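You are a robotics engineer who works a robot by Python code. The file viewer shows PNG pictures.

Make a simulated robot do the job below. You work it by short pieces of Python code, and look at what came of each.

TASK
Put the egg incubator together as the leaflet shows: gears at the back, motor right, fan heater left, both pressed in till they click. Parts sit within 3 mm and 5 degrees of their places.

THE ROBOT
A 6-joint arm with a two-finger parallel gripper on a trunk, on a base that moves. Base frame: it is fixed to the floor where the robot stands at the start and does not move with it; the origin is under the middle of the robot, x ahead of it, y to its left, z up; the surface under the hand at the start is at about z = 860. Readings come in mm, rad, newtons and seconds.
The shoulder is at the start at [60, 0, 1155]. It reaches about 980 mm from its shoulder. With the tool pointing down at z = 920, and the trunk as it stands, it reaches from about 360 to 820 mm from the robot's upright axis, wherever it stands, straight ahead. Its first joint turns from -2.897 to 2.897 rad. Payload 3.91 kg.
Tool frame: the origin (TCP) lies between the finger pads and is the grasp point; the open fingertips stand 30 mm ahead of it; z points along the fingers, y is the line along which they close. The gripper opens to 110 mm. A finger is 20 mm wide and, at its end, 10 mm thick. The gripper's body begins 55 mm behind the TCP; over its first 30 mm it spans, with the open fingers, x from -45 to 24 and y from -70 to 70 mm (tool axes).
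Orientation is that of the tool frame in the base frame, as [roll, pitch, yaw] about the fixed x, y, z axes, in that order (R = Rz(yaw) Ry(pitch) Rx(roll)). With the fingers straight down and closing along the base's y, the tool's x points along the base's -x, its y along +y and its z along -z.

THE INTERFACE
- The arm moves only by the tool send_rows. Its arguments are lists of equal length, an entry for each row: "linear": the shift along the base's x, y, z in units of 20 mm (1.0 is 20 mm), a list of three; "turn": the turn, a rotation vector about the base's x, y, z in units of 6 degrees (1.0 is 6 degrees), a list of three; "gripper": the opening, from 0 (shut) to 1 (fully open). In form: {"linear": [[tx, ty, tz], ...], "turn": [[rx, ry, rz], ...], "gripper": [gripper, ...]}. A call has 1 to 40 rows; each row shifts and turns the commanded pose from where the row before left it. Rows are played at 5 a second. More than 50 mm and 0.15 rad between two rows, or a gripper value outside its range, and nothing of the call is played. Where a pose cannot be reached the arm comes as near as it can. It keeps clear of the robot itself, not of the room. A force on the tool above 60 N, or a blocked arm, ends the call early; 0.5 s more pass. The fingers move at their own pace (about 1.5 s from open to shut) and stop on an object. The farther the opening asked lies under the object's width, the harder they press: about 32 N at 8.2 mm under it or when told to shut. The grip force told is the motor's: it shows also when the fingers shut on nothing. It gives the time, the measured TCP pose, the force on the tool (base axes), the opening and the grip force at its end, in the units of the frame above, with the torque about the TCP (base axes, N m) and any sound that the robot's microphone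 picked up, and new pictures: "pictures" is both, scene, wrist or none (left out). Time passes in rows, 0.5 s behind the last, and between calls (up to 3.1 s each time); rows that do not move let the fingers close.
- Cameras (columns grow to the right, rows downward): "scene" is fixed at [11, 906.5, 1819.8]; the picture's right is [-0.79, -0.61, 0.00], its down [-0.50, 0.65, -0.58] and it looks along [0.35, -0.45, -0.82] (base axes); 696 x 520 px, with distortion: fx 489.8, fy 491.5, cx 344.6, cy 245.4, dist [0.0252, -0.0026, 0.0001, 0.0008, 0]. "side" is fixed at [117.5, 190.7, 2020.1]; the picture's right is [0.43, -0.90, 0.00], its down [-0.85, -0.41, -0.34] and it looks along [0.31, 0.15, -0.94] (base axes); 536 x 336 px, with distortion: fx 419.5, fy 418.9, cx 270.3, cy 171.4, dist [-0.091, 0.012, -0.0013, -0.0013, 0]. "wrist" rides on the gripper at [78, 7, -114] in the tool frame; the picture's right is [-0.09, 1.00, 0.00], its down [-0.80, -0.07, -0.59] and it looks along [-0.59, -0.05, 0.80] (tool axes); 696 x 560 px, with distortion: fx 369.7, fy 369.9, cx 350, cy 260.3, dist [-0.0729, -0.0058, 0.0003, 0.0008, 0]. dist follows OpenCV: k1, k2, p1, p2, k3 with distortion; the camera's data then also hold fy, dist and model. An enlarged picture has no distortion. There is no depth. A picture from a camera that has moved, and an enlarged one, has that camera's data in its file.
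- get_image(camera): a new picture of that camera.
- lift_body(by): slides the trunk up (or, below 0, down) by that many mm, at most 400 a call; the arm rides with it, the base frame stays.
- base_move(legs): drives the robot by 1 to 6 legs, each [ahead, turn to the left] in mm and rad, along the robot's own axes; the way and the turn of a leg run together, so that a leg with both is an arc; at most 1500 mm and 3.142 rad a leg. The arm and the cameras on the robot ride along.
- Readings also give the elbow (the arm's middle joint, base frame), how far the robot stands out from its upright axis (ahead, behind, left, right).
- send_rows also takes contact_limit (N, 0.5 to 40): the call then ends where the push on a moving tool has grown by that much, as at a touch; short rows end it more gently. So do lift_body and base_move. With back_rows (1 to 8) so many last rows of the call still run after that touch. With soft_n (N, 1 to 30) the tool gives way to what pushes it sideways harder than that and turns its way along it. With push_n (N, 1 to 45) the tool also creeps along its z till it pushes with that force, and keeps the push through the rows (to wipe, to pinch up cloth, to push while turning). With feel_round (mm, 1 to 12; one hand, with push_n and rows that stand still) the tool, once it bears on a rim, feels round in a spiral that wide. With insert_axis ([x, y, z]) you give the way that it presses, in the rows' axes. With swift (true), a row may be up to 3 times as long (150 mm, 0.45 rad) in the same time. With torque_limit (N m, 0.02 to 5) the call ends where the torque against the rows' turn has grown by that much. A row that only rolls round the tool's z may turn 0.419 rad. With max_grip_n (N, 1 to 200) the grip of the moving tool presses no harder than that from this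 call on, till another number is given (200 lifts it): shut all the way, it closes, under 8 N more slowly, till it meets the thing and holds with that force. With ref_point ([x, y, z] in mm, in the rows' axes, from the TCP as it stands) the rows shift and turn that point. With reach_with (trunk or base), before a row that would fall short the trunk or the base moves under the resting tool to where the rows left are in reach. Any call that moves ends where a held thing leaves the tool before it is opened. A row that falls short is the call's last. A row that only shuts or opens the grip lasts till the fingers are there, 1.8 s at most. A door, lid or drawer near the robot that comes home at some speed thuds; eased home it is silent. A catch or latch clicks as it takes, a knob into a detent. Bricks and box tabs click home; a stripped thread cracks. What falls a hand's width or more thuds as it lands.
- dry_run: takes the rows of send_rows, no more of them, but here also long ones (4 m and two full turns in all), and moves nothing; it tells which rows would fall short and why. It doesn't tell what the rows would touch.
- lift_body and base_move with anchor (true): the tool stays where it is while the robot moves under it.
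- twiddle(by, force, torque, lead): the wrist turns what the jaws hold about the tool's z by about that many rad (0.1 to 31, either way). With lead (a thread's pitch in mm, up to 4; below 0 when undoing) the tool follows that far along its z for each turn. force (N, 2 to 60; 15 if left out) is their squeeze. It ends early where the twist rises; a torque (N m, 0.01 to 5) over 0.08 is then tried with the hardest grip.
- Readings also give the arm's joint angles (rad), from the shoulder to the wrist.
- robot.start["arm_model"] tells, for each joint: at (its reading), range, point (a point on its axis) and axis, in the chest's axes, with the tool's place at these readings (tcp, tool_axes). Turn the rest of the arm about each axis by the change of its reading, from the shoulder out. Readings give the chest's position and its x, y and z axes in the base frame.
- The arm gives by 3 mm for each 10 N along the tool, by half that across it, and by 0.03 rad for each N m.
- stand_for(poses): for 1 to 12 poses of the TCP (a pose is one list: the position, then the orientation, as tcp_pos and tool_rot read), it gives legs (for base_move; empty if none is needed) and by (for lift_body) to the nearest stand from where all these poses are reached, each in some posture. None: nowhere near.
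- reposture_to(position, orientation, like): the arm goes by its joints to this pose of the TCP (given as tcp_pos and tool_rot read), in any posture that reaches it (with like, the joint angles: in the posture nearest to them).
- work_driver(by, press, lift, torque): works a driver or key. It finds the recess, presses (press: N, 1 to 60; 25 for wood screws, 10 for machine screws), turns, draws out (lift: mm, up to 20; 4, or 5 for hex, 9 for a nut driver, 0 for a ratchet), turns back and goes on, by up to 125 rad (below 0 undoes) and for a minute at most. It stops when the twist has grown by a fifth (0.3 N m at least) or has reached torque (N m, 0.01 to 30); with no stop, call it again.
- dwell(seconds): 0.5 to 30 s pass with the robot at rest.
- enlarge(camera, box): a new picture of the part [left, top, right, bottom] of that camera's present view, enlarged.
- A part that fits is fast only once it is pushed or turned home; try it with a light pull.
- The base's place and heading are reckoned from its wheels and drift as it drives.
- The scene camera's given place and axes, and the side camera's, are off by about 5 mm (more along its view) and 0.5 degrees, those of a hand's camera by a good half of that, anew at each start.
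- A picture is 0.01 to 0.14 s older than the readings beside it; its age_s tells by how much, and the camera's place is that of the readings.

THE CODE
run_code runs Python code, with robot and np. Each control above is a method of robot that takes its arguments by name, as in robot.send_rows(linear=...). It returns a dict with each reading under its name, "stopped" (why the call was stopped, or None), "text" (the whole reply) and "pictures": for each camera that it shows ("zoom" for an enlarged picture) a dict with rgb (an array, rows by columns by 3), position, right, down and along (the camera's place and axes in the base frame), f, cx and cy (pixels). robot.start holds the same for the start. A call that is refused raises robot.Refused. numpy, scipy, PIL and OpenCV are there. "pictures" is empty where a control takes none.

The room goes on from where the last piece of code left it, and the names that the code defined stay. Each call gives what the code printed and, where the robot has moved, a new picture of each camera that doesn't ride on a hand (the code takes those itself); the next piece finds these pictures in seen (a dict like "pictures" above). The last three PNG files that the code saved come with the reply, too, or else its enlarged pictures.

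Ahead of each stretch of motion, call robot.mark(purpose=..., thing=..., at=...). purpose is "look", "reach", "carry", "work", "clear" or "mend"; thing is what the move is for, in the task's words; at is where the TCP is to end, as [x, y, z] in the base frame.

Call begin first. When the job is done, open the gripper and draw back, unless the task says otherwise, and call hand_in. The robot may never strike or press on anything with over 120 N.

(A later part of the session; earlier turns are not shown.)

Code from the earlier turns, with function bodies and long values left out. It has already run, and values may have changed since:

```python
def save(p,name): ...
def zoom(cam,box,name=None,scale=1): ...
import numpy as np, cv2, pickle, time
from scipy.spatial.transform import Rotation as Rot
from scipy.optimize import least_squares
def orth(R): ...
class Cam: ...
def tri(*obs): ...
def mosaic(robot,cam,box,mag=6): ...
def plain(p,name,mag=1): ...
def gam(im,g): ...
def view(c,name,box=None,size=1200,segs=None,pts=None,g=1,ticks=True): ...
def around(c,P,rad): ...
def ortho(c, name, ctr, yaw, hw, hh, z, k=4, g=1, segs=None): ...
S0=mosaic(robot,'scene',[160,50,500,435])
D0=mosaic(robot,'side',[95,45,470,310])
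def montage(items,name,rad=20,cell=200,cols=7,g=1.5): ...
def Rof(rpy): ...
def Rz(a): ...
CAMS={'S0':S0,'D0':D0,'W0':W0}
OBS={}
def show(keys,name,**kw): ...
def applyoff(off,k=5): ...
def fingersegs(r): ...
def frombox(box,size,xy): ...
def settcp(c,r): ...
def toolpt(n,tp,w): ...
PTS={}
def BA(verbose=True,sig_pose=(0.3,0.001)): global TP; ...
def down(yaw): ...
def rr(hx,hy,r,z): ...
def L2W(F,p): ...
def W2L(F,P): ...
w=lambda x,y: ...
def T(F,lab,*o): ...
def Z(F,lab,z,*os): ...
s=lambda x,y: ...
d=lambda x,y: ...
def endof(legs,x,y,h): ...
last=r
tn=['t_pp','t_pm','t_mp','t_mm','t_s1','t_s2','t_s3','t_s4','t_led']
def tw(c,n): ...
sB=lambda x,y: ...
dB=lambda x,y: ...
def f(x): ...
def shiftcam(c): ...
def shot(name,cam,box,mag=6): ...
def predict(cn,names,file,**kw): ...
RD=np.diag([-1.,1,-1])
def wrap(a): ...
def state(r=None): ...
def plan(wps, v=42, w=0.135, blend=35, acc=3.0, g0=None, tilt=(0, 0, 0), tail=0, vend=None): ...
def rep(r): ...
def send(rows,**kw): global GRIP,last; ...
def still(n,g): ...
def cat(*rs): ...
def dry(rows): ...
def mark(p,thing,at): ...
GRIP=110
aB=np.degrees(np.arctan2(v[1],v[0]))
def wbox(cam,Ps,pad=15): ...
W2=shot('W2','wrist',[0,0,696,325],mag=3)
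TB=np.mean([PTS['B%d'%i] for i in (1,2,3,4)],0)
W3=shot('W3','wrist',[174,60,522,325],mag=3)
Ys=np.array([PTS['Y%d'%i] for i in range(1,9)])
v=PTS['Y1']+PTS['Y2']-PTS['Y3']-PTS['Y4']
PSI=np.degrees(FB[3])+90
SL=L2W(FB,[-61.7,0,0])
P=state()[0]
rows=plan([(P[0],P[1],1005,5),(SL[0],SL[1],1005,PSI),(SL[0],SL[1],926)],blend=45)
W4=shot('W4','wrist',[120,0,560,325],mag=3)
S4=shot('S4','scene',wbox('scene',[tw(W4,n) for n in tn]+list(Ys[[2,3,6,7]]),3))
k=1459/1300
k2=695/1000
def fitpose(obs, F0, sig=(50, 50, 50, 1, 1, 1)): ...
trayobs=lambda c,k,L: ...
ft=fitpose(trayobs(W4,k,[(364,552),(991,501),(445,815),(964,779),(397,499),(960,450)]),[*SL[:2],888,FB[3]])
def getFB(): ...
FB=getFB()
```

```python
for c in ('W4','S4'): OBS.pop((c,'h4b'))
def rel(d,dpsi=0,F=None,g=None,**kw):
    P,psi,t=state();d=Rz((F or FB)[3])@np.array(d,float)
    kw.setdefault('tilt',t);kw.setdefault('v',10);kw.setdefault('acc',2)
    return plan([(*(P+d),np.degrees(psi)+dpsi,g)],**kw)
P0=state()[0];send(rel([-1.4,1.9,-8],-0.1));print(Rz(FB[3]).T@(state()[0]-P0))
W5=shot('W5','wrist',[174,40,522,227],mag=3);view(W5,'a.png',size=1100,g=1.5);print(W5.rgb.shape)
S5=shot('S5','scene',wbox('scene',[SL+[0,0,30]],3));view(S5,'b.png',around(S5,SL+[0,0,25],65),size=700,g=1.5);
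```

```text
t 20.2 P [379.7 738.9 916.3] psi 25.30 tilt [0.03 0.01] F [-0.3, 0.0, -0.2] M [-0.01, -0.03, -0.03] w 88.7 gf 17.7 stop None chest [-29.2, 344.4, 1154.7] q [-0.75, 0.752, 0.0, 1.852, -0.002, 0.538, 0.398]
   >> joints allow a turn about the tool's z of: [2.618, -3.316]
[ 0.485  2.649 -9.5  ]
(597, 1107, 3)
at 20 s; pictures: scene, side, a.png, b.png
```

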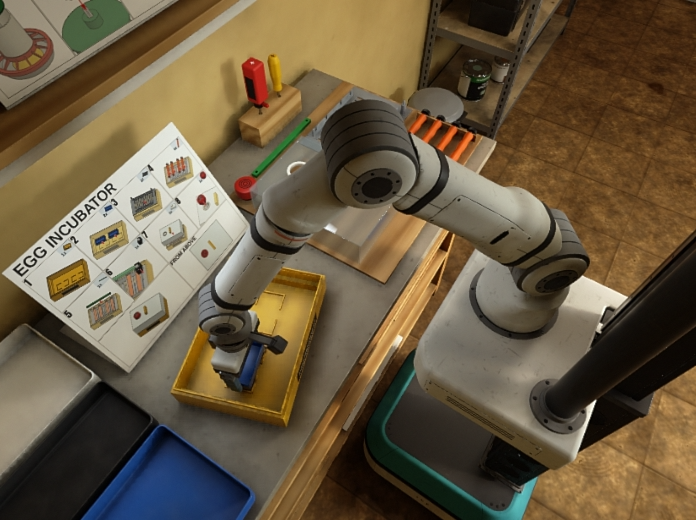

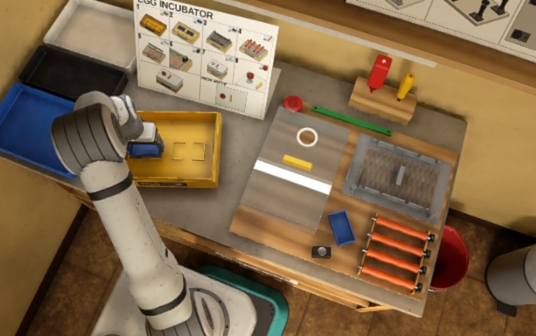

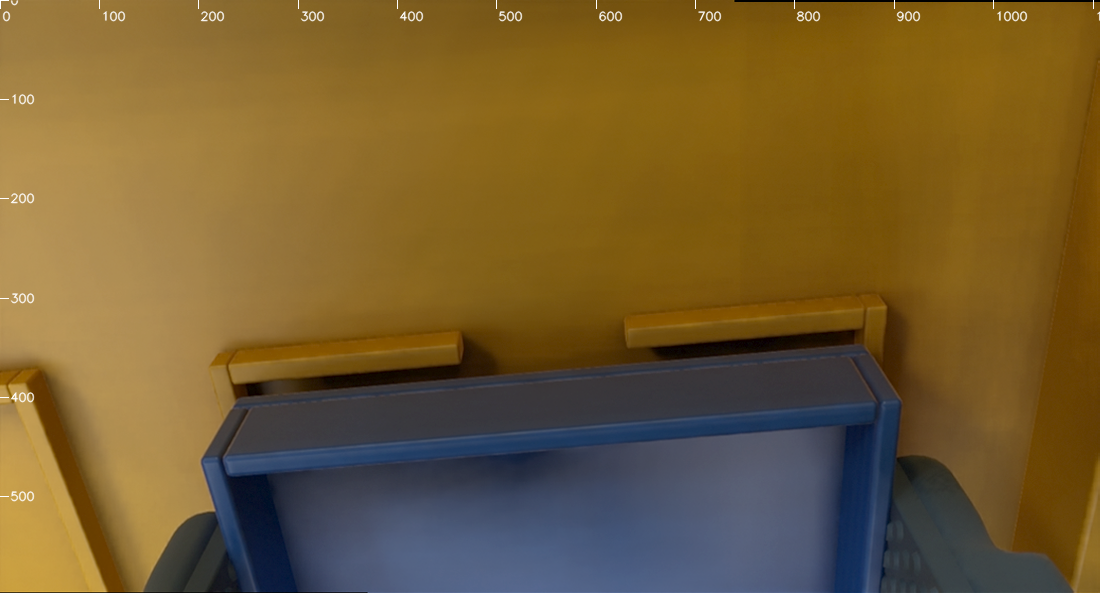

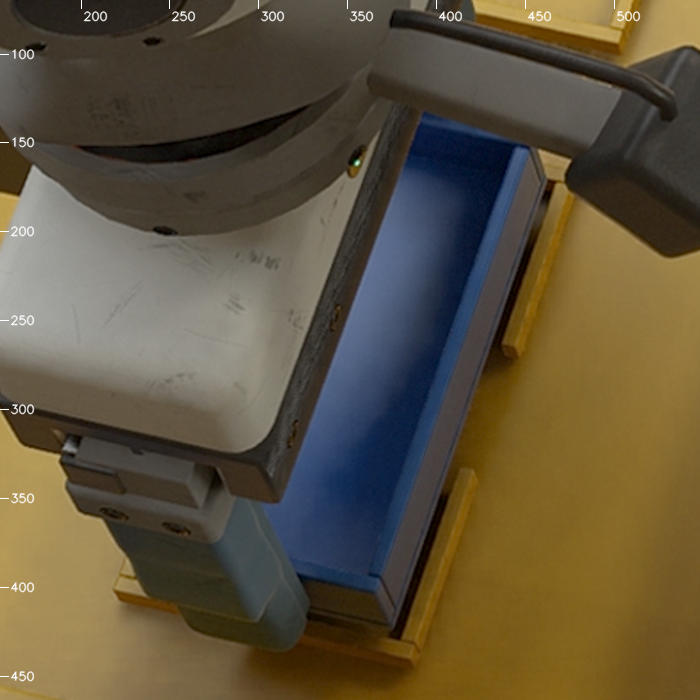

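```python
k=1107/1100
ft5=fitpose([(W5,p,np.array(xy)*k) for p,xy in zip([(44.8,-24.8,22),(-44.8,-24.8,22),(44.8,-24.8,1),(-44.8,-24.8,1)],[(201,460),(902,400),(239,399),(866,346)])],[*SL[:2],880,FB[3],ft[4],ft[5]],sig=(50,50,50,1,1e-4,1e-4))
fb5=fitpose([(W5,W2L(FB,PTS[n]),np.array(xy)*k) for n,xy in {'Y6':(31,381),'Y8':(209,365),'Y3':(886,307)}.items()],FB,sig=(50,50,50,1,1e-3,1e-3))
print('tray in base',W2L(fb5,ft5[:3]),np.degrees(ft5[3]-fb5[3]))
b=around(S5,SL+[0,0,25],65)
for z in (877,878,880): print(z,W2L(FB,S5.onz(frombox(b,700,(390,628)),z)),W2L(FB,S5.onz(frombox(b,700,(376,592)),z+22)),W2L(FB,S5.onz(frombox(b,700,(530,148)),z+22)))
print(W2L(FB,S5.onz(frombox(b,700,(402,640)),876.5)),W2L(FB,S5.onz(frombox(b,700,(411,657)),876.5)))
print('cam rel. tcp',[(c.tcp[1].T@(c.pos0-c.tcp[0])).round(2) for c in (W2,W3,W4,W5)])
print('cam move',Rz(FB[3]).T@(W5.pos0-W4.pos0))
```

```text
fit [381.04 740.73 879.01] [-64.52   0.38   0.06] res [-0.1  0.5  0.2  1.8  0.4 -0.6 -0.5 -2. ]
fit [407.28 684.43 858.86] [-64.69   0.02   0.01] res [-2.3 -0.1  2.9  0.4 -0.6 -0.3]
tray in base [-62.116   0.352  20.152] 0.1688065720530648
877 [-105.948  -23.021   18.336] [-106.634  -24.136   40.336] [-19.869 -24.279  40.336]
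878 [-106.234  -23.278   19.336] [-106.926  -24.399   41.336] [-20.256 -24.542  41.336]
880 [-106.807  -23.794   21.336] [-107.511  -24.925   43.336] [-21.03  -25.068  43.336]
[-107.414  -25.736   17.836] [-110.009  -28.342   17.836]
cam rel. tcp [array([  77.72,    7.88, -113.89]), array([  79.4 ,    7.07, -113.71]), array([  77.51,    4.8 , -113.77]), array([  77.14,    7.22, -115.8 ])]
cam move [-1.94   3.138 -7.4  ]
at 20 s; pictures: none, as the robot has not moved
```

```python
lib5=r'''
def meas(r=None):
    r=r or last;P=np.array(r['tcp_pos']);R=Rof(r['tool_rot']);M=R@RD
    psi=np.arctan2(M[1,0]-M[0,1],M[0,0]+M[1,1])
    psi=CMD[1]+wrap(psi-CMD[1])
    return P,psi,Rot.from_matrix(M@Rz(psi).T).as_rotvec()
def state(r=None): return CMD[0].copy(),CMD[1],CMD[2].copy()
CAMP=np.array([77.8,6.5,-114.0]);CAMR=orth(np.array([[-0.0874,0.9962,0.0008],[-0.8007,-0.0698,-0.595],[-0.5927,-0.0527,0.8037]]))
def rep(r):
    P,psi,t=meas(r)
    std=('t:','tcp_pos','tool_rot','wrist_force','ft_torque','gripper_width','finger_force','joint angles','elbow','trunk travel','robot x','stands out','chest','joints allow')
    print('t',r['t'],'CMD',CMD[0].round(1),'%.2f'%np.degrees(CMD[1]),np.degrees(CMD[2][:2]).round(2),'| read-cmd',(P-CMD[0]).round(1),'%.2f'%np.degrees(psi-CMD[1]),np.degrees(t-CMD[2])[:2].round(2),'| F',r['wrist_force'],'M',r['ft_torque'],'w',r['gripper_width'],'gf',r['finger_force'],'stop',r['stopped'],'q',r['joint angles'],'chest z',r['chest position'][2])
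    for l in r['text'].split('\n'):
        if not l.startswith(std): print('   >>',l)
def send(rows,**kw):
    global last,GRIP
    r=robot.send_rows(**rows,**kw);last=r;GRIP=rows['gripper'][-1]*110
    for l,t in zip(rows['linear'],rows['turn']):
        CMD[0]=CMD[0]+20*np.array(l)
        M=(Rot.from_rotvec(np.radians(6)*np.array(t))*Rot.from_rotvec(CMD[2])).as_matrix()@Rz(CMD[1])
        p=np.arctan2(M[1,0]-M[0,1],M[0,0]+M[1,1]);CMD[1]=CMD[1]+wrap(p-CMD[1]);CMD[2]=Rot.from_matrix(M@Rz(p).T).as_rotvec()
    rep(r)
    if r['stopped']:
        P,psi,t=meas(r);print('!! STOPPED: commanded pose is reset from the reading where it differs')
        m=np.abs(P-CMD[0])>[3,3,0];CMD[0]=np.where(m,P,CMD[0])
        if abs(psi-CMD[1])>0.012: CMD[1]=psi
    return r
def ok(r):
    if r['stopped']: raise RuntimeError('stopped: '+str(r['stopped']))
def Rtool(): return Rot.from_rotvec(CMD[2]).as_matrix()@Rz(CMD[1])@RD
def shot(name,cam,box,mag=6):
    c=mosaic(robot,cam,box,mag);R=Rtool()
    if cam!='wrist': shiftcam(c)
    else:
        p=CMD[0]+R@CAMP;R0=CAMR@R.T
        print('cam read-cmd',(c.pos0-p).round(1),np.degrees(Rot.from_matrix(c.R0.T@R0).as_rotvec()).round(2));c.pos0=p;c.R0=R0
    c.tcp=(CMD[0].copy(),R,last['gripper_width']);CAMS[name]=c;return c
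'''
open('lib5.py','w').write(lib5);exec(lib5)
CMD=[np.array([380.4,739.4,917.5]),np.radians(25.15),np.radians([0.2,0.12,0])]
send(cat(rel([0,-0.4,-7.6],-0.1,v=3),still(3,0)),contact_limit=10)
W5=shot('W5b','wrist',[174,40,522,227],mag=3);view(W5,'a.png',size=900,g=1.5);
S5=shot('S5b','scene',wbox('scene',[SL+[0,0,30]],3));view(S5,'b.png',around(S5,SL+[0,0,25],65),size=600,g=1.5);
```

```text
t 22.0 CMD [380.  739.2 909.9] 25.05 [0.2  0.12] | read-cmd [0.3 0.4 0.3] 0.08 [-0.22 -0.  ] | F [-2.4, -0.5, 0.5] M [-0.03, 0.07, 0.1] w 88.7 gf 17.1 stop None q [-0.747, 0.768, 0.0, 1.848, 0.002, 0.525, 0.398] chest z 1154.7
   >> mean force: [-1.84, -0.17, 0.12]
cam read-cmd [0.8 1.5 1. ] [-0.19 -0.06  0.01]
at 22 s; pictures: scene, side, a.png, b.png
```

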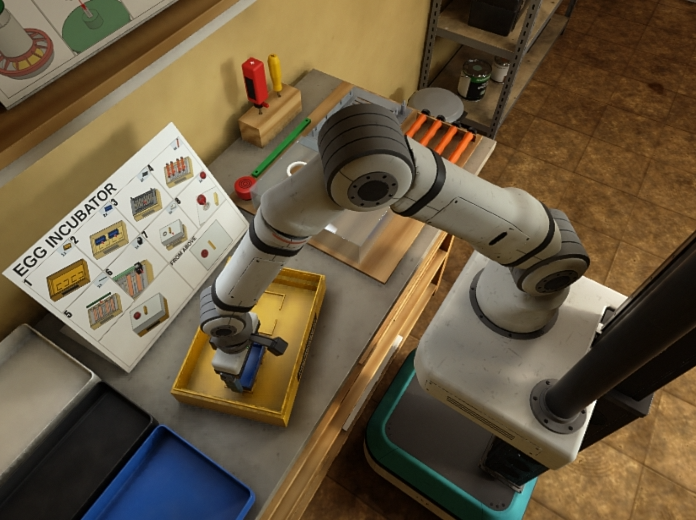

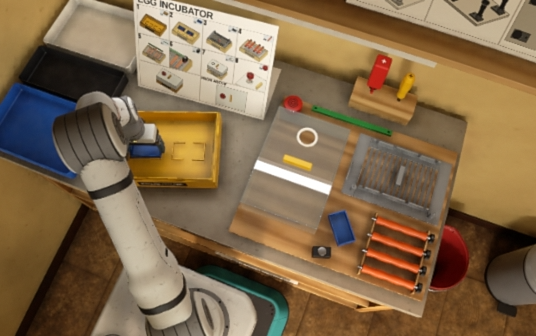

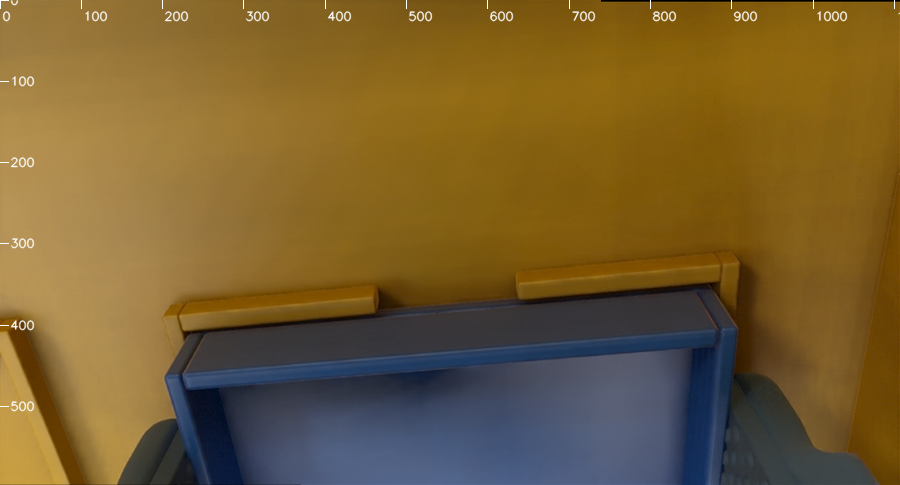

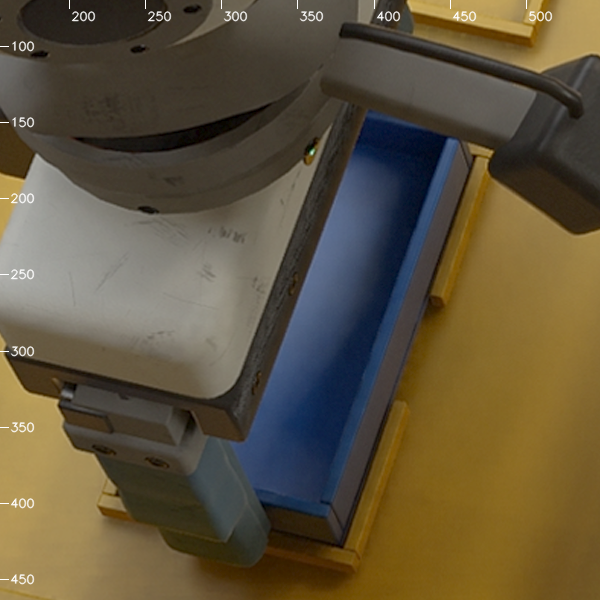

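```python
TA=np.mean([PTS['A%d'%i] for i in (1,2,3,4)],0);v=PTS['A4']+PTS['A1']-PTS['A3']-PTS['A2'];aA=np.degrees(np.arctan2(v[1],v[0]));print(TA,aA)
P=state()[0];C_left=P.copy()
mark('clear','first water tray',[P[0],P[1],1000])
ok(send(cat(rel([0,-0.4,-0.7],acc=1),still(1,98))))
P=state()[0]
rows=plan([(P[0],P[1],1008,None,98),(TA[0],TA[1],1008,aA-90,100),(TA[0],TA[1],935)],blend=45,tilt=np.radians([0.1,0.05,0]));dry(rows)
mark('reach','second water tray',[TA[0],TA[1],906])
ok(send(rows))
W6=shot('W6','wrist',[174,60,522,325],mag=3);view(W6,'a.png',size=1000,g=1.3,pts=[PTS['A%d'%i] for i in (1,2,3,4)]);print(W6.rgb.shape)
D6=shot('D6','side',wbox('side',[SL+[0,0,20]],3));view(D6,'b.png',around(D6,SL+[0,0,25],65),size=600,g=1.5);
```

```text
[423.854 130.572 889.279] 42.24451117130176
t 22.9 CMD [379.7 739.1 909.2] 25.05 [0.2  0.12] | read-cmd [0.1 0.9 0.1] -0.09 [-0.14 -0.03] | F [-0.7, 0.0, 0.2] M [0.01, 0.03, -0.02] w 98.2 gf 0.1 stop None q [-0.749, 0.77, 0.0, 1.848, 0.002, 0.525, 0.4] chest z 1154.7
22 rows: every row is in reach
t 27.8 CMD [423.9 130.6 935. ] -47.76 [0.1  0.05] | read-cmd [ 0.   0.1 -0.3] -0.06 [-0.16  0.1 ] | F [0.6, -0.3, -0.1] M [-0.01, -0.02, 0.0] w 98.2 gf 0.2 stop None q [0.599, 0.613, 0.0, 2.096, -0.003, 0.436, 0.328] chest z 1154.7
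cam read-cmd [ 0.7  1.6 -0.1] [ 0.    0.12 -0.07]
(828, 1097, 3)
at 28 s; pictures: scene, side, a.png, b.png
```

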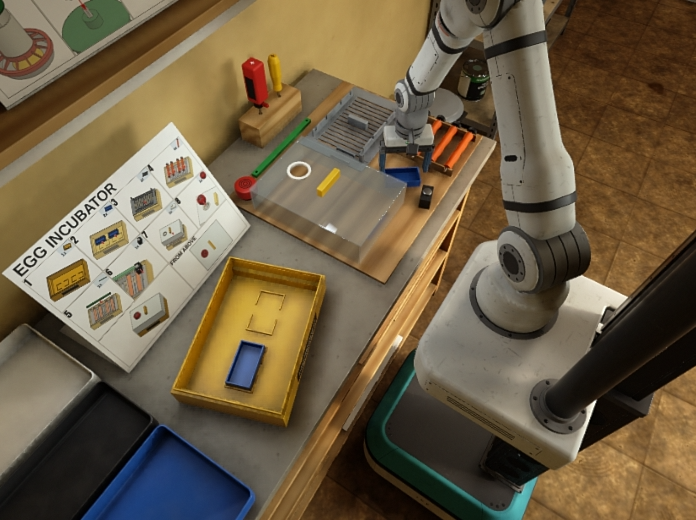

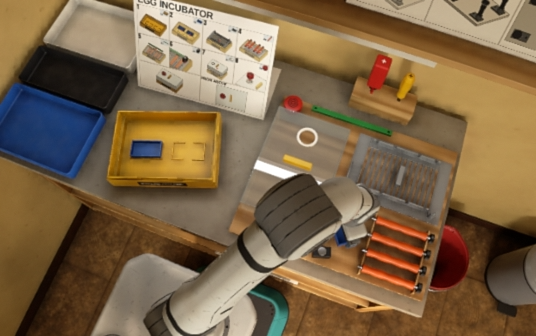

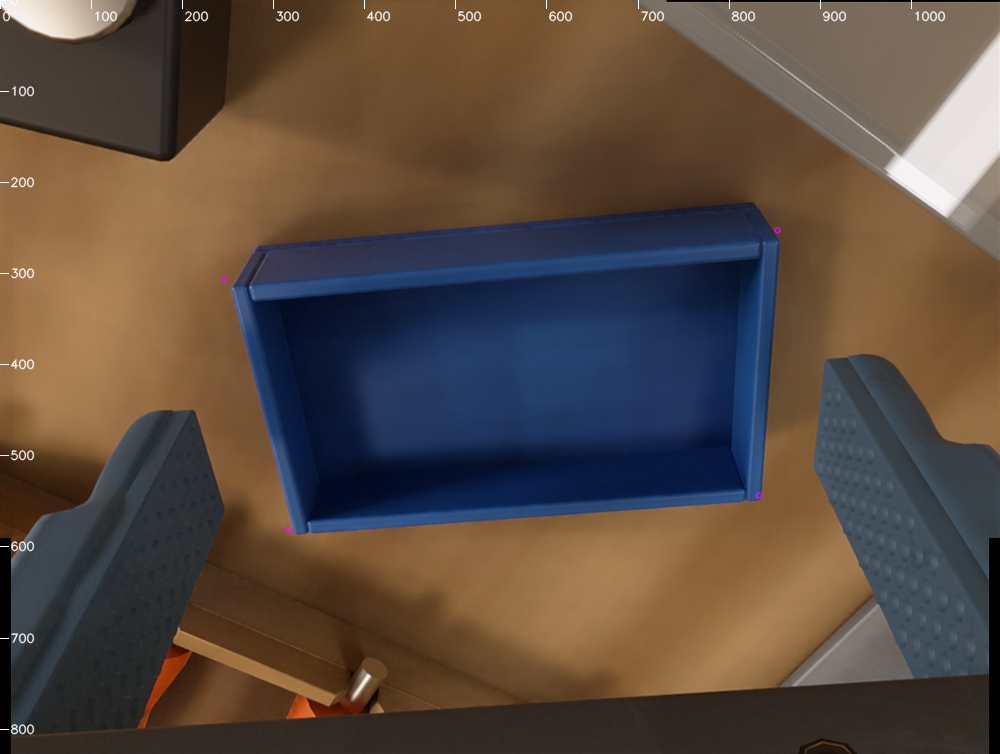

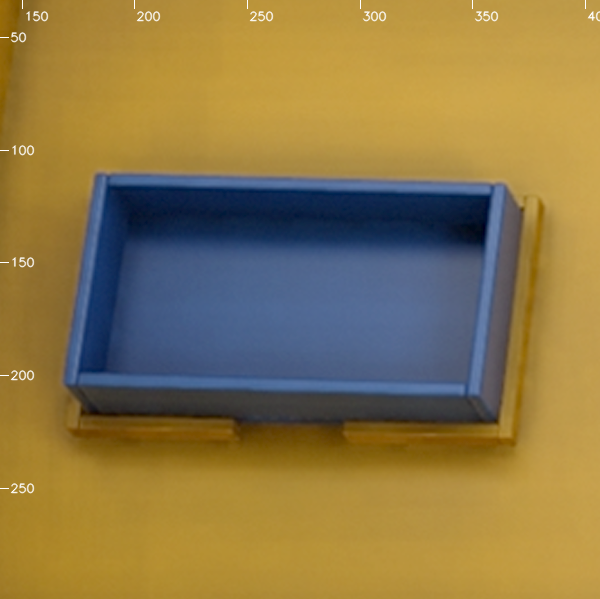

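```python
def recmd(ns,P,psi,tilt):
    R=Rot.from_rotvec(np.radians([*tilt,0])).as_matrix()@Rz(np.radians(psi))@RD;P=np.array(P,float)
    for n in ns:
        c=CAMS[n];c.tcp=(P,R,c.tcp[2])
        if c.name=='wrist': c.pos0=P+R@CAMP;c.R0=CAMR@R.T
t0_=np.degrees(meas(dict(tcp_pos=[0,0,0],tool_rot=[-3.14,0.001,-3.051]))[2][:2]);print(t0_)
recmd(['W1','S1','D1'],[391,427.7,1149.3],5.25,[0,0]);recmd(['W2','S2'],[325.24,288.15,960.5],2.81,-t0_);recmd(['W4','S4'],[379.3,737.3,925.5],25.25,[.2,.12])
def addnear(cn,k,xys,names,off=(0,0)):
    c=CAMS[cn]
    for xy in xys:
        uv=np.array(xy)*k+off;n=min(names,key=lambda n:np.linalg.norm(c.proj(PTS[n])-uv));OBS[(cn,n)]=uv
addnear('W6',1.097,[(231,287),(779,238),(762,499),(295,534),(374,670)],['A1','A2','A3','A4','r1','r2','r3'])
BA(verbose=['Y','tab','A','G','r'],sig_pose=(0.8,0.002))
```

```text
[-0.086 -0.065]
cost 59.39123418364031 n 447 193
scene [ 0.251 -2.3    5.667] [-0.245  0.595  0.21 ] +- [1.583 0.979 1.747] [0.047 0.083 0.077]
side [ 1.225 -0.902 -1.764] [-0.424 -0.1   -0.095] +- [1.223 1.59  1.825] [0.081 0.06  0.077]
wrist [ 0.009 -1.626 -2.311] [-0.262 -0.04  -0.011] +- [0.182 0.382 0.574] [0.098 0.07  0.059]
TP [  9.407  22.897  46.01   25.224 -63.592  24.387   6.835 -87.583   0.57   29.97 ]
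pose [325, 288, 960] [ 0.618 -0.068 -0.185] [-0.19  -0.003  0.153]
pose [379, 737, 926] [-0.386 -0.152  0.094] [-0.252 -0.13   0.02 ]
pose [391, 428, 1149] [ 0.428  0.277 -0.105] [ 0.002 -0.079 -0.095]
pose [424, 131, 935] [-0.831  0.037  0.044] [ 0.031  0.004 -0.044]
pose [433, 58, 1150] [ 0.183 -1.009  0.234] [ 0.077  0.039 -0.041]
  big ('S0', 'r1') [-2.283 -0.167] 0.8
  big ('W0', 'r1') [-0.633 -3.319] 1.3
A1 [474.4 141.5 888.5] [0.7 0.6 0.7]
A2 [408.1  81.3 888.6] [0.7 0.7 0.7]
A3 [374.9 118.  888.5] [0.7 0.6 0.7]
A4 [441.  178.2 888.4] [0.7 0.6 0.8]
G1 [522.2 172.9 871.2] [0.7 0.7 0.8]
G2 [720.3 194.2 871.2] [1.  0.8 0.8]
Gs [526.2 136.3 871.1] [0.7 0.7 0.8]
Gs2 [549.4 -78.8 871.1] [1.  1.  0.8]
Y1 [481.3 596.3 875.8] [0.7 0.6 0.9]
Y2 [430.  571.7 875.9] [0.6 0.6 0.9]
Y3 [335.2 771.1 875.8] [0.7 0.8 0.9]
Y4 [386.6 795.7 875.9] [0.8 0.8 0.9]
Y5 [439.9 683.4 876. ] [0.7 0.7 0.9]
Y6 [388.2 659.1 875.8] [0.7 0.6 0.8]
Y7 [428.1 708.3 875.7] [0.7 0.7 0.9]
Y8 [376.6 683.8 875.7] [0.7 0.6 0.8]
Yb [244.6 775.8 858. ] [0.8 0.8 1. ]
Yb2 [376.2 498.6 857.9] [0.6 0.5 1. ]
Yt1 [567.2 593.9 924.5] [0.8 0.7 1. ]
Yt2 [250.7 773.1 924.6] [0.8 0.8 1. ]
r1 [487.3  64.  885.8] [0.8 0.7 0.8]
r2 [440.6  58.8 885.8] [0.7 0.7 0.8]
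r3 [393.9  53.7 885.8] [0.7 0.7 0.8]
r4 [346.9  48.4 885.8] [0.8 0.8 0.8]
ring [601.3 323.2 948.1] [0.8 0.6 1. ]
tab [917.1 -97.1 858. ] [1.5 1.3 1. ]
at 28 s; pictures: none, as the robot has not moved
```

```python
TA=np.mean([PTS['A%d'%i] for i in (1,2,3,4)],0);FB=getFB();PSI=np.degrees(FB[3])+90;print(FB,PSI)
ok(send(cat(plan([(TA[0]+0.7,TA[1],905.6,aA-90,98)],v=18,acc=2,tilt=CMD[2]),still(1,98),still(1,0))))
assert 86<last['gripper_width']<91
SR=L2W(FB,[62,-0.8,0]);P=state()[0]
mark('carry','second water tray',[SR[0],SR[1],909.5])
ok(send(plan([(P[0],P[1],935,aA-90),(P[0],P[1],1020),(SR[0],SR[1],1010,PSI-0.25),(SR[0],SR[1],921)],blend=[0,40,45],tilt=np.radians([.2,.1,0]))))
W7=shot('W7','wrist',[150,60,640,325],mag=3);view(W7,'a.png',size=1300,g=1.4,pts=[PTS['Y%d'%i] for i in (2,6,8)]);print(W7.rgb.shape)
```

```text
[np.float64(408.2542207718336), np.float64(683.6840249815182), np.float64(857.900356856028), np.float64(-1.127127858822006)] 25.420330717881768
t 29.8 CMD [425.3 129.8 905.6] -47.76 [0.1  0.05] | read-cmd [-0.2 -0.2 -0.3] -0.06 [-0.15  0.26] | F [0.3, -0.4, 0.9] M [-0.02, 0.02, 0.0] w 89.1 gf 18.0 stop None q [0.597, 0.684, 0.0, 2.082, -0.005, 0.38, 0.332] chest z 1154.7
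   >> mean force: [0.19, -0.25, 0.33]
t 34.3 CMD [434.1 627.3 921. ] 25.17 [0.2 0.1] | read-cmd [-0.2  2.5  0. ] 0.07 [-0.09 -0.11] | F [-0.1, 0.5, 0.5] M [0.06, -0.02, 0.01] w 89.1 gf 18.2 stop None q [-0.513, 0.7, 0.0, 1.962, 0.002, 0.48, 0.161] chest z 1154.7
cam read-cmd [ 1.1  2.7 -0.4] [-0.1  -0.01  0.01]
(872, 1585, 3)
at 34 s; pictures: scene, side, a.png
```

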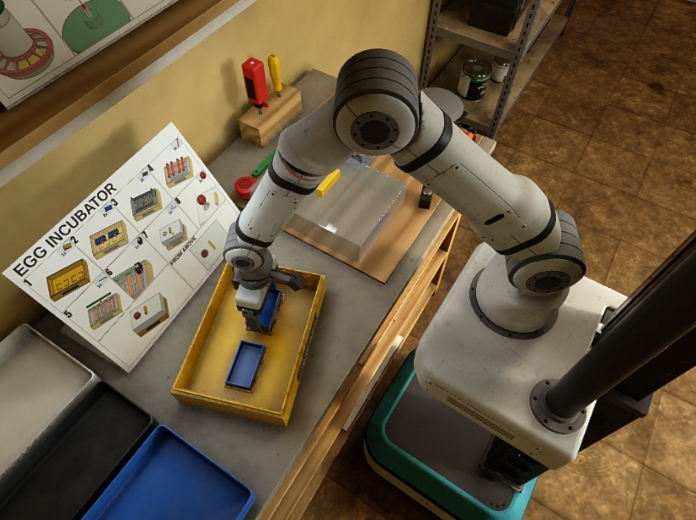

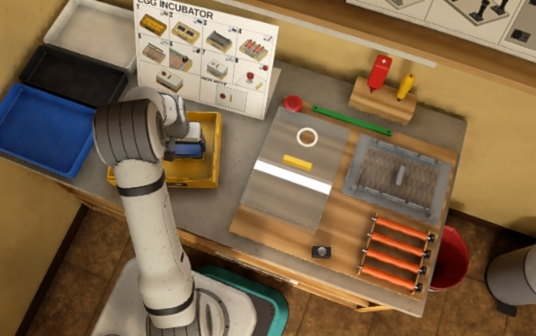

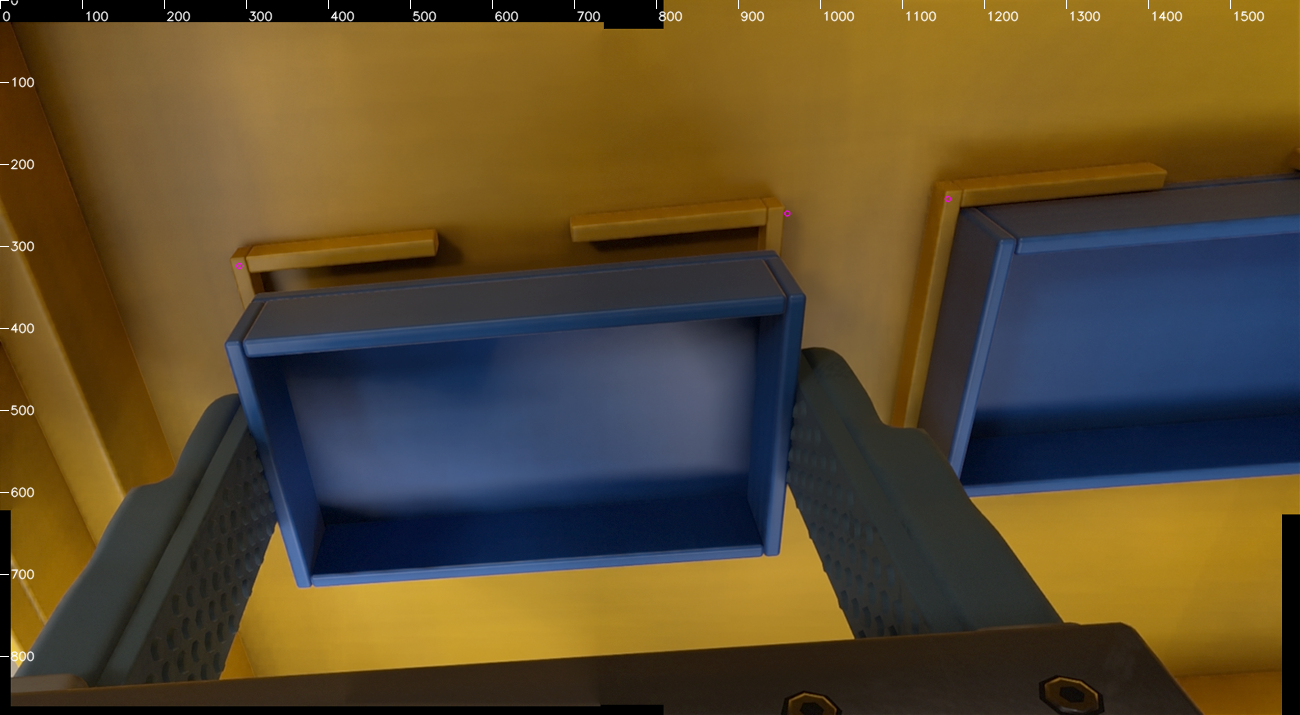

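```python
k=1585/1300
trayobs=lambda c,k,L:[(c,p,np.array(xy)*k) for p,xy in zip([(45,-24.9,22),(-45,-24.9,22),(45,24.9,22),(-45,24.9,22),(45,-24.9,1),(-45,-24.9,1)],L)]
ft=fitpose(trayobs(W7,k,[(225,342),(805,294),(298,588),(780,555),(256,294),(775,251)]),[*SR[:2],882,FB[3]],sig=(50,50,50,1,.004,.004))
fb=fitpose([(W7,W2L(FB,PTS[n]),np.array(xy)*k) for n,xy in {'Y2':(230,259),'Y6':(784,209),'Y8':(943,192)}.items()],FB,sig=(50,50,50,1,1e-3,1e-3))
print('tray in base',W2L(fb,ft[:3]),np.degrees(ft[3]-fb[3]))
```

```text
fit [434.79 627.74 881.  ] [-64.93   0.23  -0.35] res [ 0.1  1.2  0.9  1.3  0.3  0.3 -1.3  0.5  0.4 -1.1 -0.6 -2.4]
fit [407.65 682.25 858.47] [-64.72  -0.01  -0.  ] res [ 0.4  0.3 -1.9 -1.8  1.4  1.5]
tray in base [60.874  1.26  22.527] -0.20668643946612042
at 34 s; pictures: none, as the robot has not moved
```

```python
def relw(ds,dpsi=0,F=None,**kw):
    P,psi,t=state();R=Rz((F or FB)[3]);kw.setdefault('tilt',t);kw.setdefault('v',4);kw.setdefault('acc',1.5);kw.setdefault('blend',1.5)
    return plan([(*(P+R@np.array(d,float)),np.degrees(psi)+dpsi) for d in ds],**kw)
send(cat(relw([[1.1,-1.7,-3],[1.1,-1.7,-11.5]],0.15,v=3),still(3,0)),contact_limit=10)
W8=shot('W8','wrist',[174,40,522,227],mag=3);view(W8,'a.png',size=800,g=1.5);
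```

```text
t 36.2 CMD [433.1 625.6 909.5] 25.32 [0.2 0.1] | read-cmd [ 0.7  1.7 -1.2] 0.15 [-0.04 -0.22] | F [2.2, 2.7, -0.4] M [0.1, -0.08, 0.09] w 89.1 gf 19.0 stop None q [-0.51, 0.721, 0.0, 1.969, 0.003, 0.45, 0.152] chest z 1154.7
   >> mean force: [1.54, 1.87, -0.4]
cam read-cmd [-0.2  1.3 -0.3] [ 0.   -0.17  0.05]
at 36 s; pictures: scene, side, a.png
```

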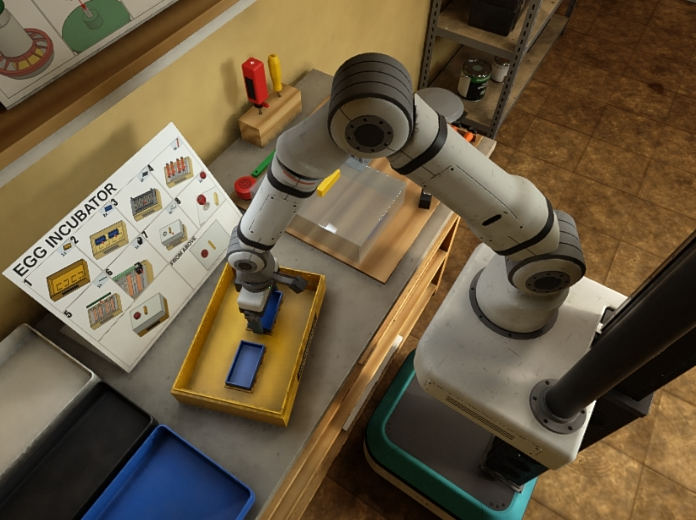

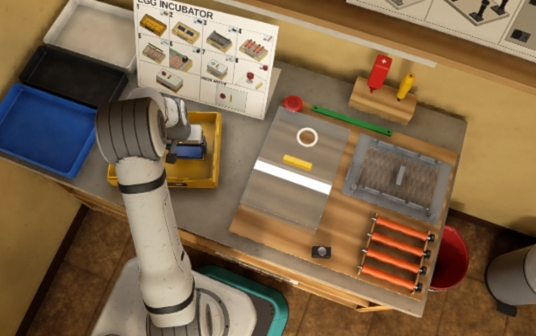

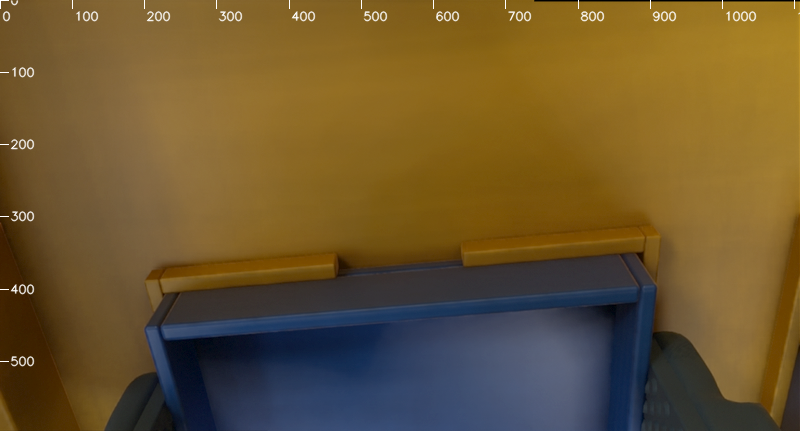

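```python
def getFG():
    c=(PTS['Gs']+PTS['Gs2'])/2+(PTS['G2']-PTS['G1'])/2;v=PTS['G1']-PTS['Gs2'];return [*c,np.arctan2(v[1],v[0])]
FG=getFG();aG=np.degrees(FG[3])-270;print(FG,aG,[W2L(FG,PTS[n]).round(1) for n in ('G1','G2','Gs','Gs2','postR')])
P=state()[0]
mark('clear','second water tray',[P[0],P[1],1000])
ok(send(cat(rel([-0.1,0.4,-0.6],acc=1),still(1,98))))
P=state()[0]
rows=plan([(P[0],P[1],950,np.degrees(CMD[1]),98),(P[0],P[1],1030),(FG[0],FG[1],1030),(FG[0],FG[1],960,aG,42),(FG[0],FG[1],942)],blend=[0,45,45,0],tilt=np.radians([0.1,0.05,0]),w=0.145);dry(rows)
mark('reach','grid',[FG[0],FG[1],905])
ok(send(rows))
W9=shot('W9','wrist',[0,0,696,325],mag=3)
def rect(hx,hy,z,cx=0,cy=0):
    c=[(cx-hx,cy-hy,z),(cx+hx,cy-hy,z),(cx+hx,cy+hy,z),(cx-hx,cy+hy,z)];return [(c[i],c[(i+1)%4]) for i in range(4)]
def circ(cx,cy,z,r,n=16):
    c=[(cx+r*np.cos(a),cy+r*np.sin(a),z) for a in np.linspace(0,2*np.pi,n+1)];return [(c[i],c[i+1]) for i in range(n)]
def X6(x,p):
    x=np.r_[x,np.zeros(6-len(x))];return (np.asarray(p,float)@Rz(x[3]).T)@Rot.from_rotvec([x[4],x[5],0]).as_matrix().T+x[:3]
GM=rect(145,99.7,0)+rect(7,30,27)+circ(116,82,31.4,7)+circ(-116,82,31.4,7)+rect(108,66,0)
view(W9,'a.png',size=1500,g=1.3,segs=X6(FG,GM));print(W9.rgb.shape)
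D9=shot('D9','side',[100,100,230,195]);S9=shot('S9','scene',[165,250,335,432]);view(S9,'b.png',size=700,g=1.3);
```

```text
[np.float64(636.8704836270012), np.float64(39.396098785608366), np.float64(871.1430679283003), np.float64(1.6786753334224165)] -173.81898822217926 [array([145.1,  99.7,   0. ]), array([144.9, -99.6,   0.1]), array([108.3,  99.6,   0. ]), array([-108.1,   99.7,   -0. ]), array([116.5,  81.8,  45.4])]
t 36.9 CMD [433.4 625.9 908.9] 25.32 [0.2 0.1] | read-cmd [ 0.4  1.4 -1. ] 0.04 [-0.07 -0.04] | F [-0.5, -0.3, -0.4] M [0.01, 0.01, 0.01] w 98.0 gf 0.1 stop None q [-0.51, 0.723, 0.0, 1.967, 0.005, 0.45, 0.15] chest z 1154.7
30 rows: every row is in reach
t 43.5 CMD [636.9  39.4 942. ] -173.82 [0.1  0.05] | read-cmd [1.1 0.4 1.1] 0.06 [0.26 0.16] | F [-0.1, -0.1, 0.3] M [0.0, -0.02, -0.03] w 41.1 gf 0.0 stop None q [0.564, 1.018, 0.0, 1.175, 0.005, 0.955, 2.555] chest z 1154.7
cam read-cmd [ 2.2 -0.1  0.5] [ 0.2   0.15 -0.  ]
(1189, 2519, 3)
at 44 s; pictures: scene, side, a.png, b.png
```

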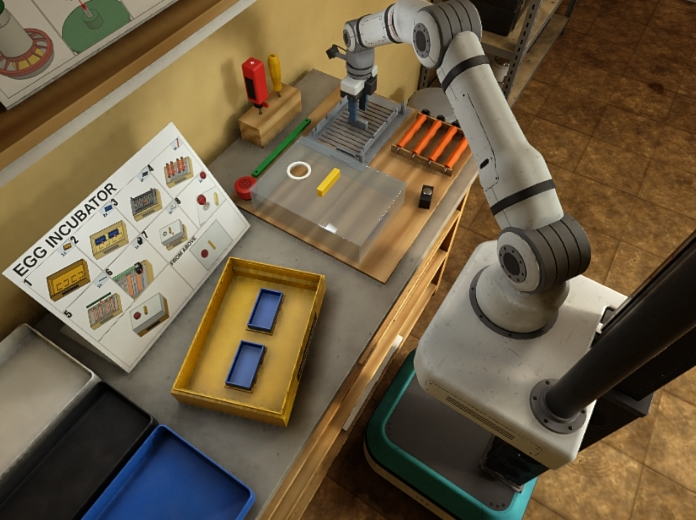

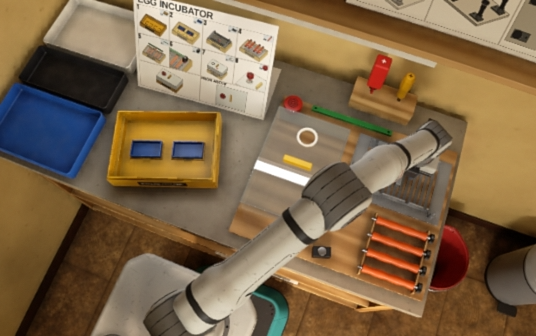

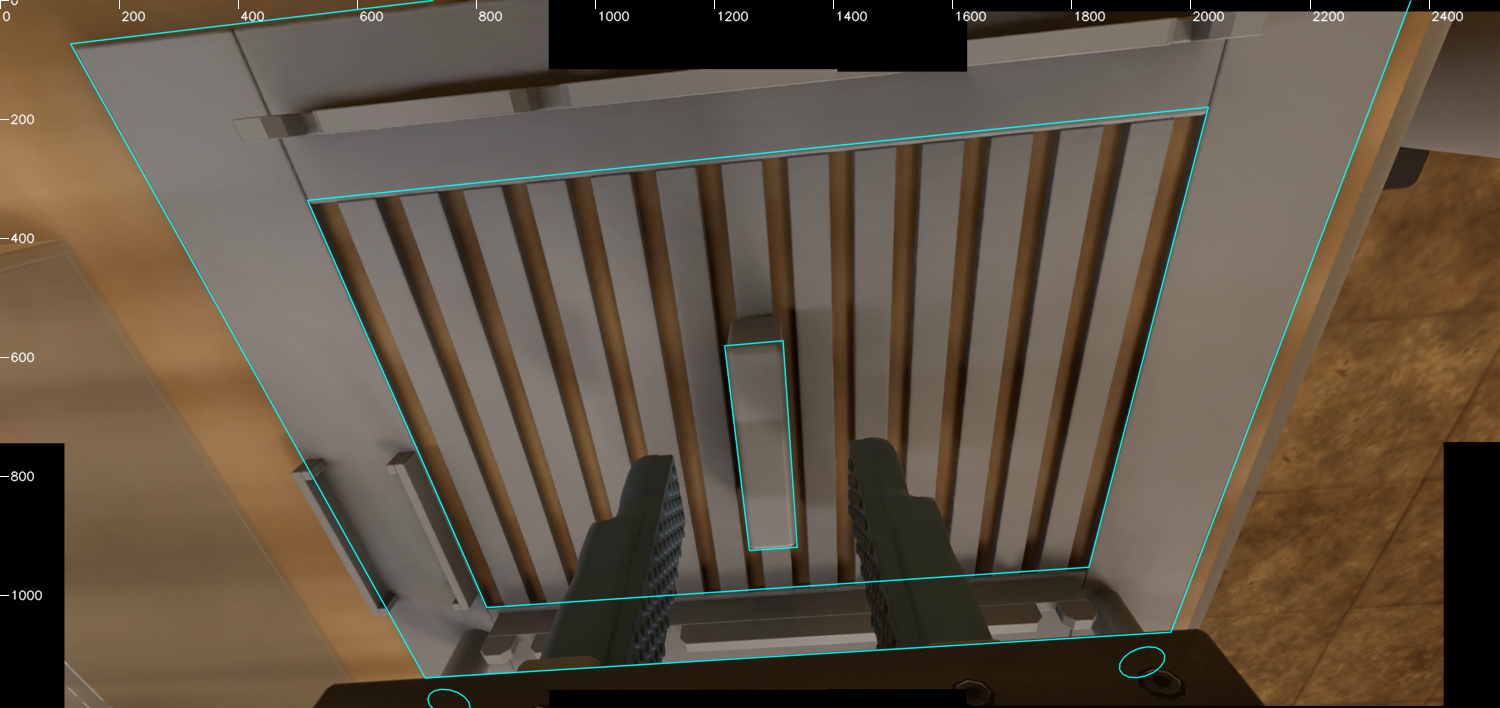

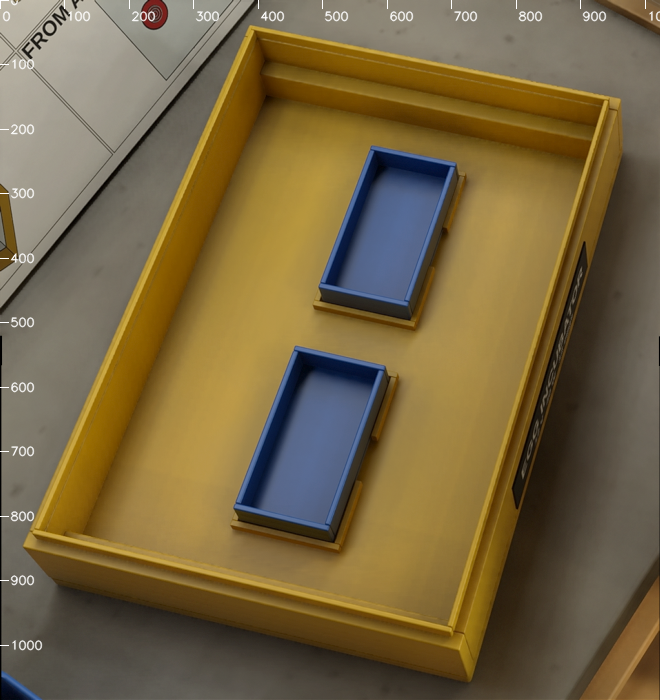

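```python
def moved(c0,c1,P,rad=22,s=10):
    a=cv2.getRectSubPix(c0.rgb,(2*rad+1,)*2,tuple(c0.proj(P)));b=cv2.getRectSubPix(c1.rgb,(2*(rad+s)+1,)*2,tuple(c1.proj(P)))
    m=cv2.matchTemplate(b,a,cv2.TM_CCOEFF_NORMED);m2=cv2.resize(m,None,fx=10,fy=10,interpolation=cv2.INTER_CUBIC);j,i=np.unravel_index(m2.argmax(),m2.shape)
    d=np.array([(i+.5)/10-.5-s,(j+.5)/10-.5-s]);return (Rz(FB[3]).T@(c1.onz(c1.proj(P)+d,P[2])-P))[:2].round(2),round(float(m.max()),2)
for n in ('La','Lc','Yb','Yt1','Yt2'): print(n,moved(S0,S9,PTS[n]),moved(D0,D9,PTS[n]),W2L(FB,PTS[n]).round(1))
tr=rect(45,25,34.5,62.1)+rect(45,25,34.5,-62.1)
BM=rect(146.5,101.5,66.6)+rect(149,104,66.6)+rect(153.7,108.7,58.3)
view(S9,'a.png',size=1100,g=1.3,segs=X6(FB,tr+BM));view(D9,'b.png',size=1200,g=1.3,segs=X6(FB,tr+BM));
```

```text
La (array([0.22, 0.  ]), 0.9) (array([-0.22,  0.07]), 0.98) [  69.9 -109.3   46.3]
Lc (array([ 0.29, -0.03]), 0.91) (array([-0.29,  0.22]), 0.91) [ -70.2 -109.2   46.3]
Yb (array([0.14, 0.02]), 0.94) (array([-0.34,  0.17]), 0.98) [-153.5 -108.2    0.1]
Yt1 (array([-0.19,  0.14]), 0.97) (array([0.11, 0.25]), 0.91) [149.3 105.   66.6]
Yt2 (array([ 0.14, -0.  ]), 0.96) (array([0.1 , 0.12]), 0.97) [-148.4 -104.    66.7]
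at 44 s; pictures: a.png, b.png
```

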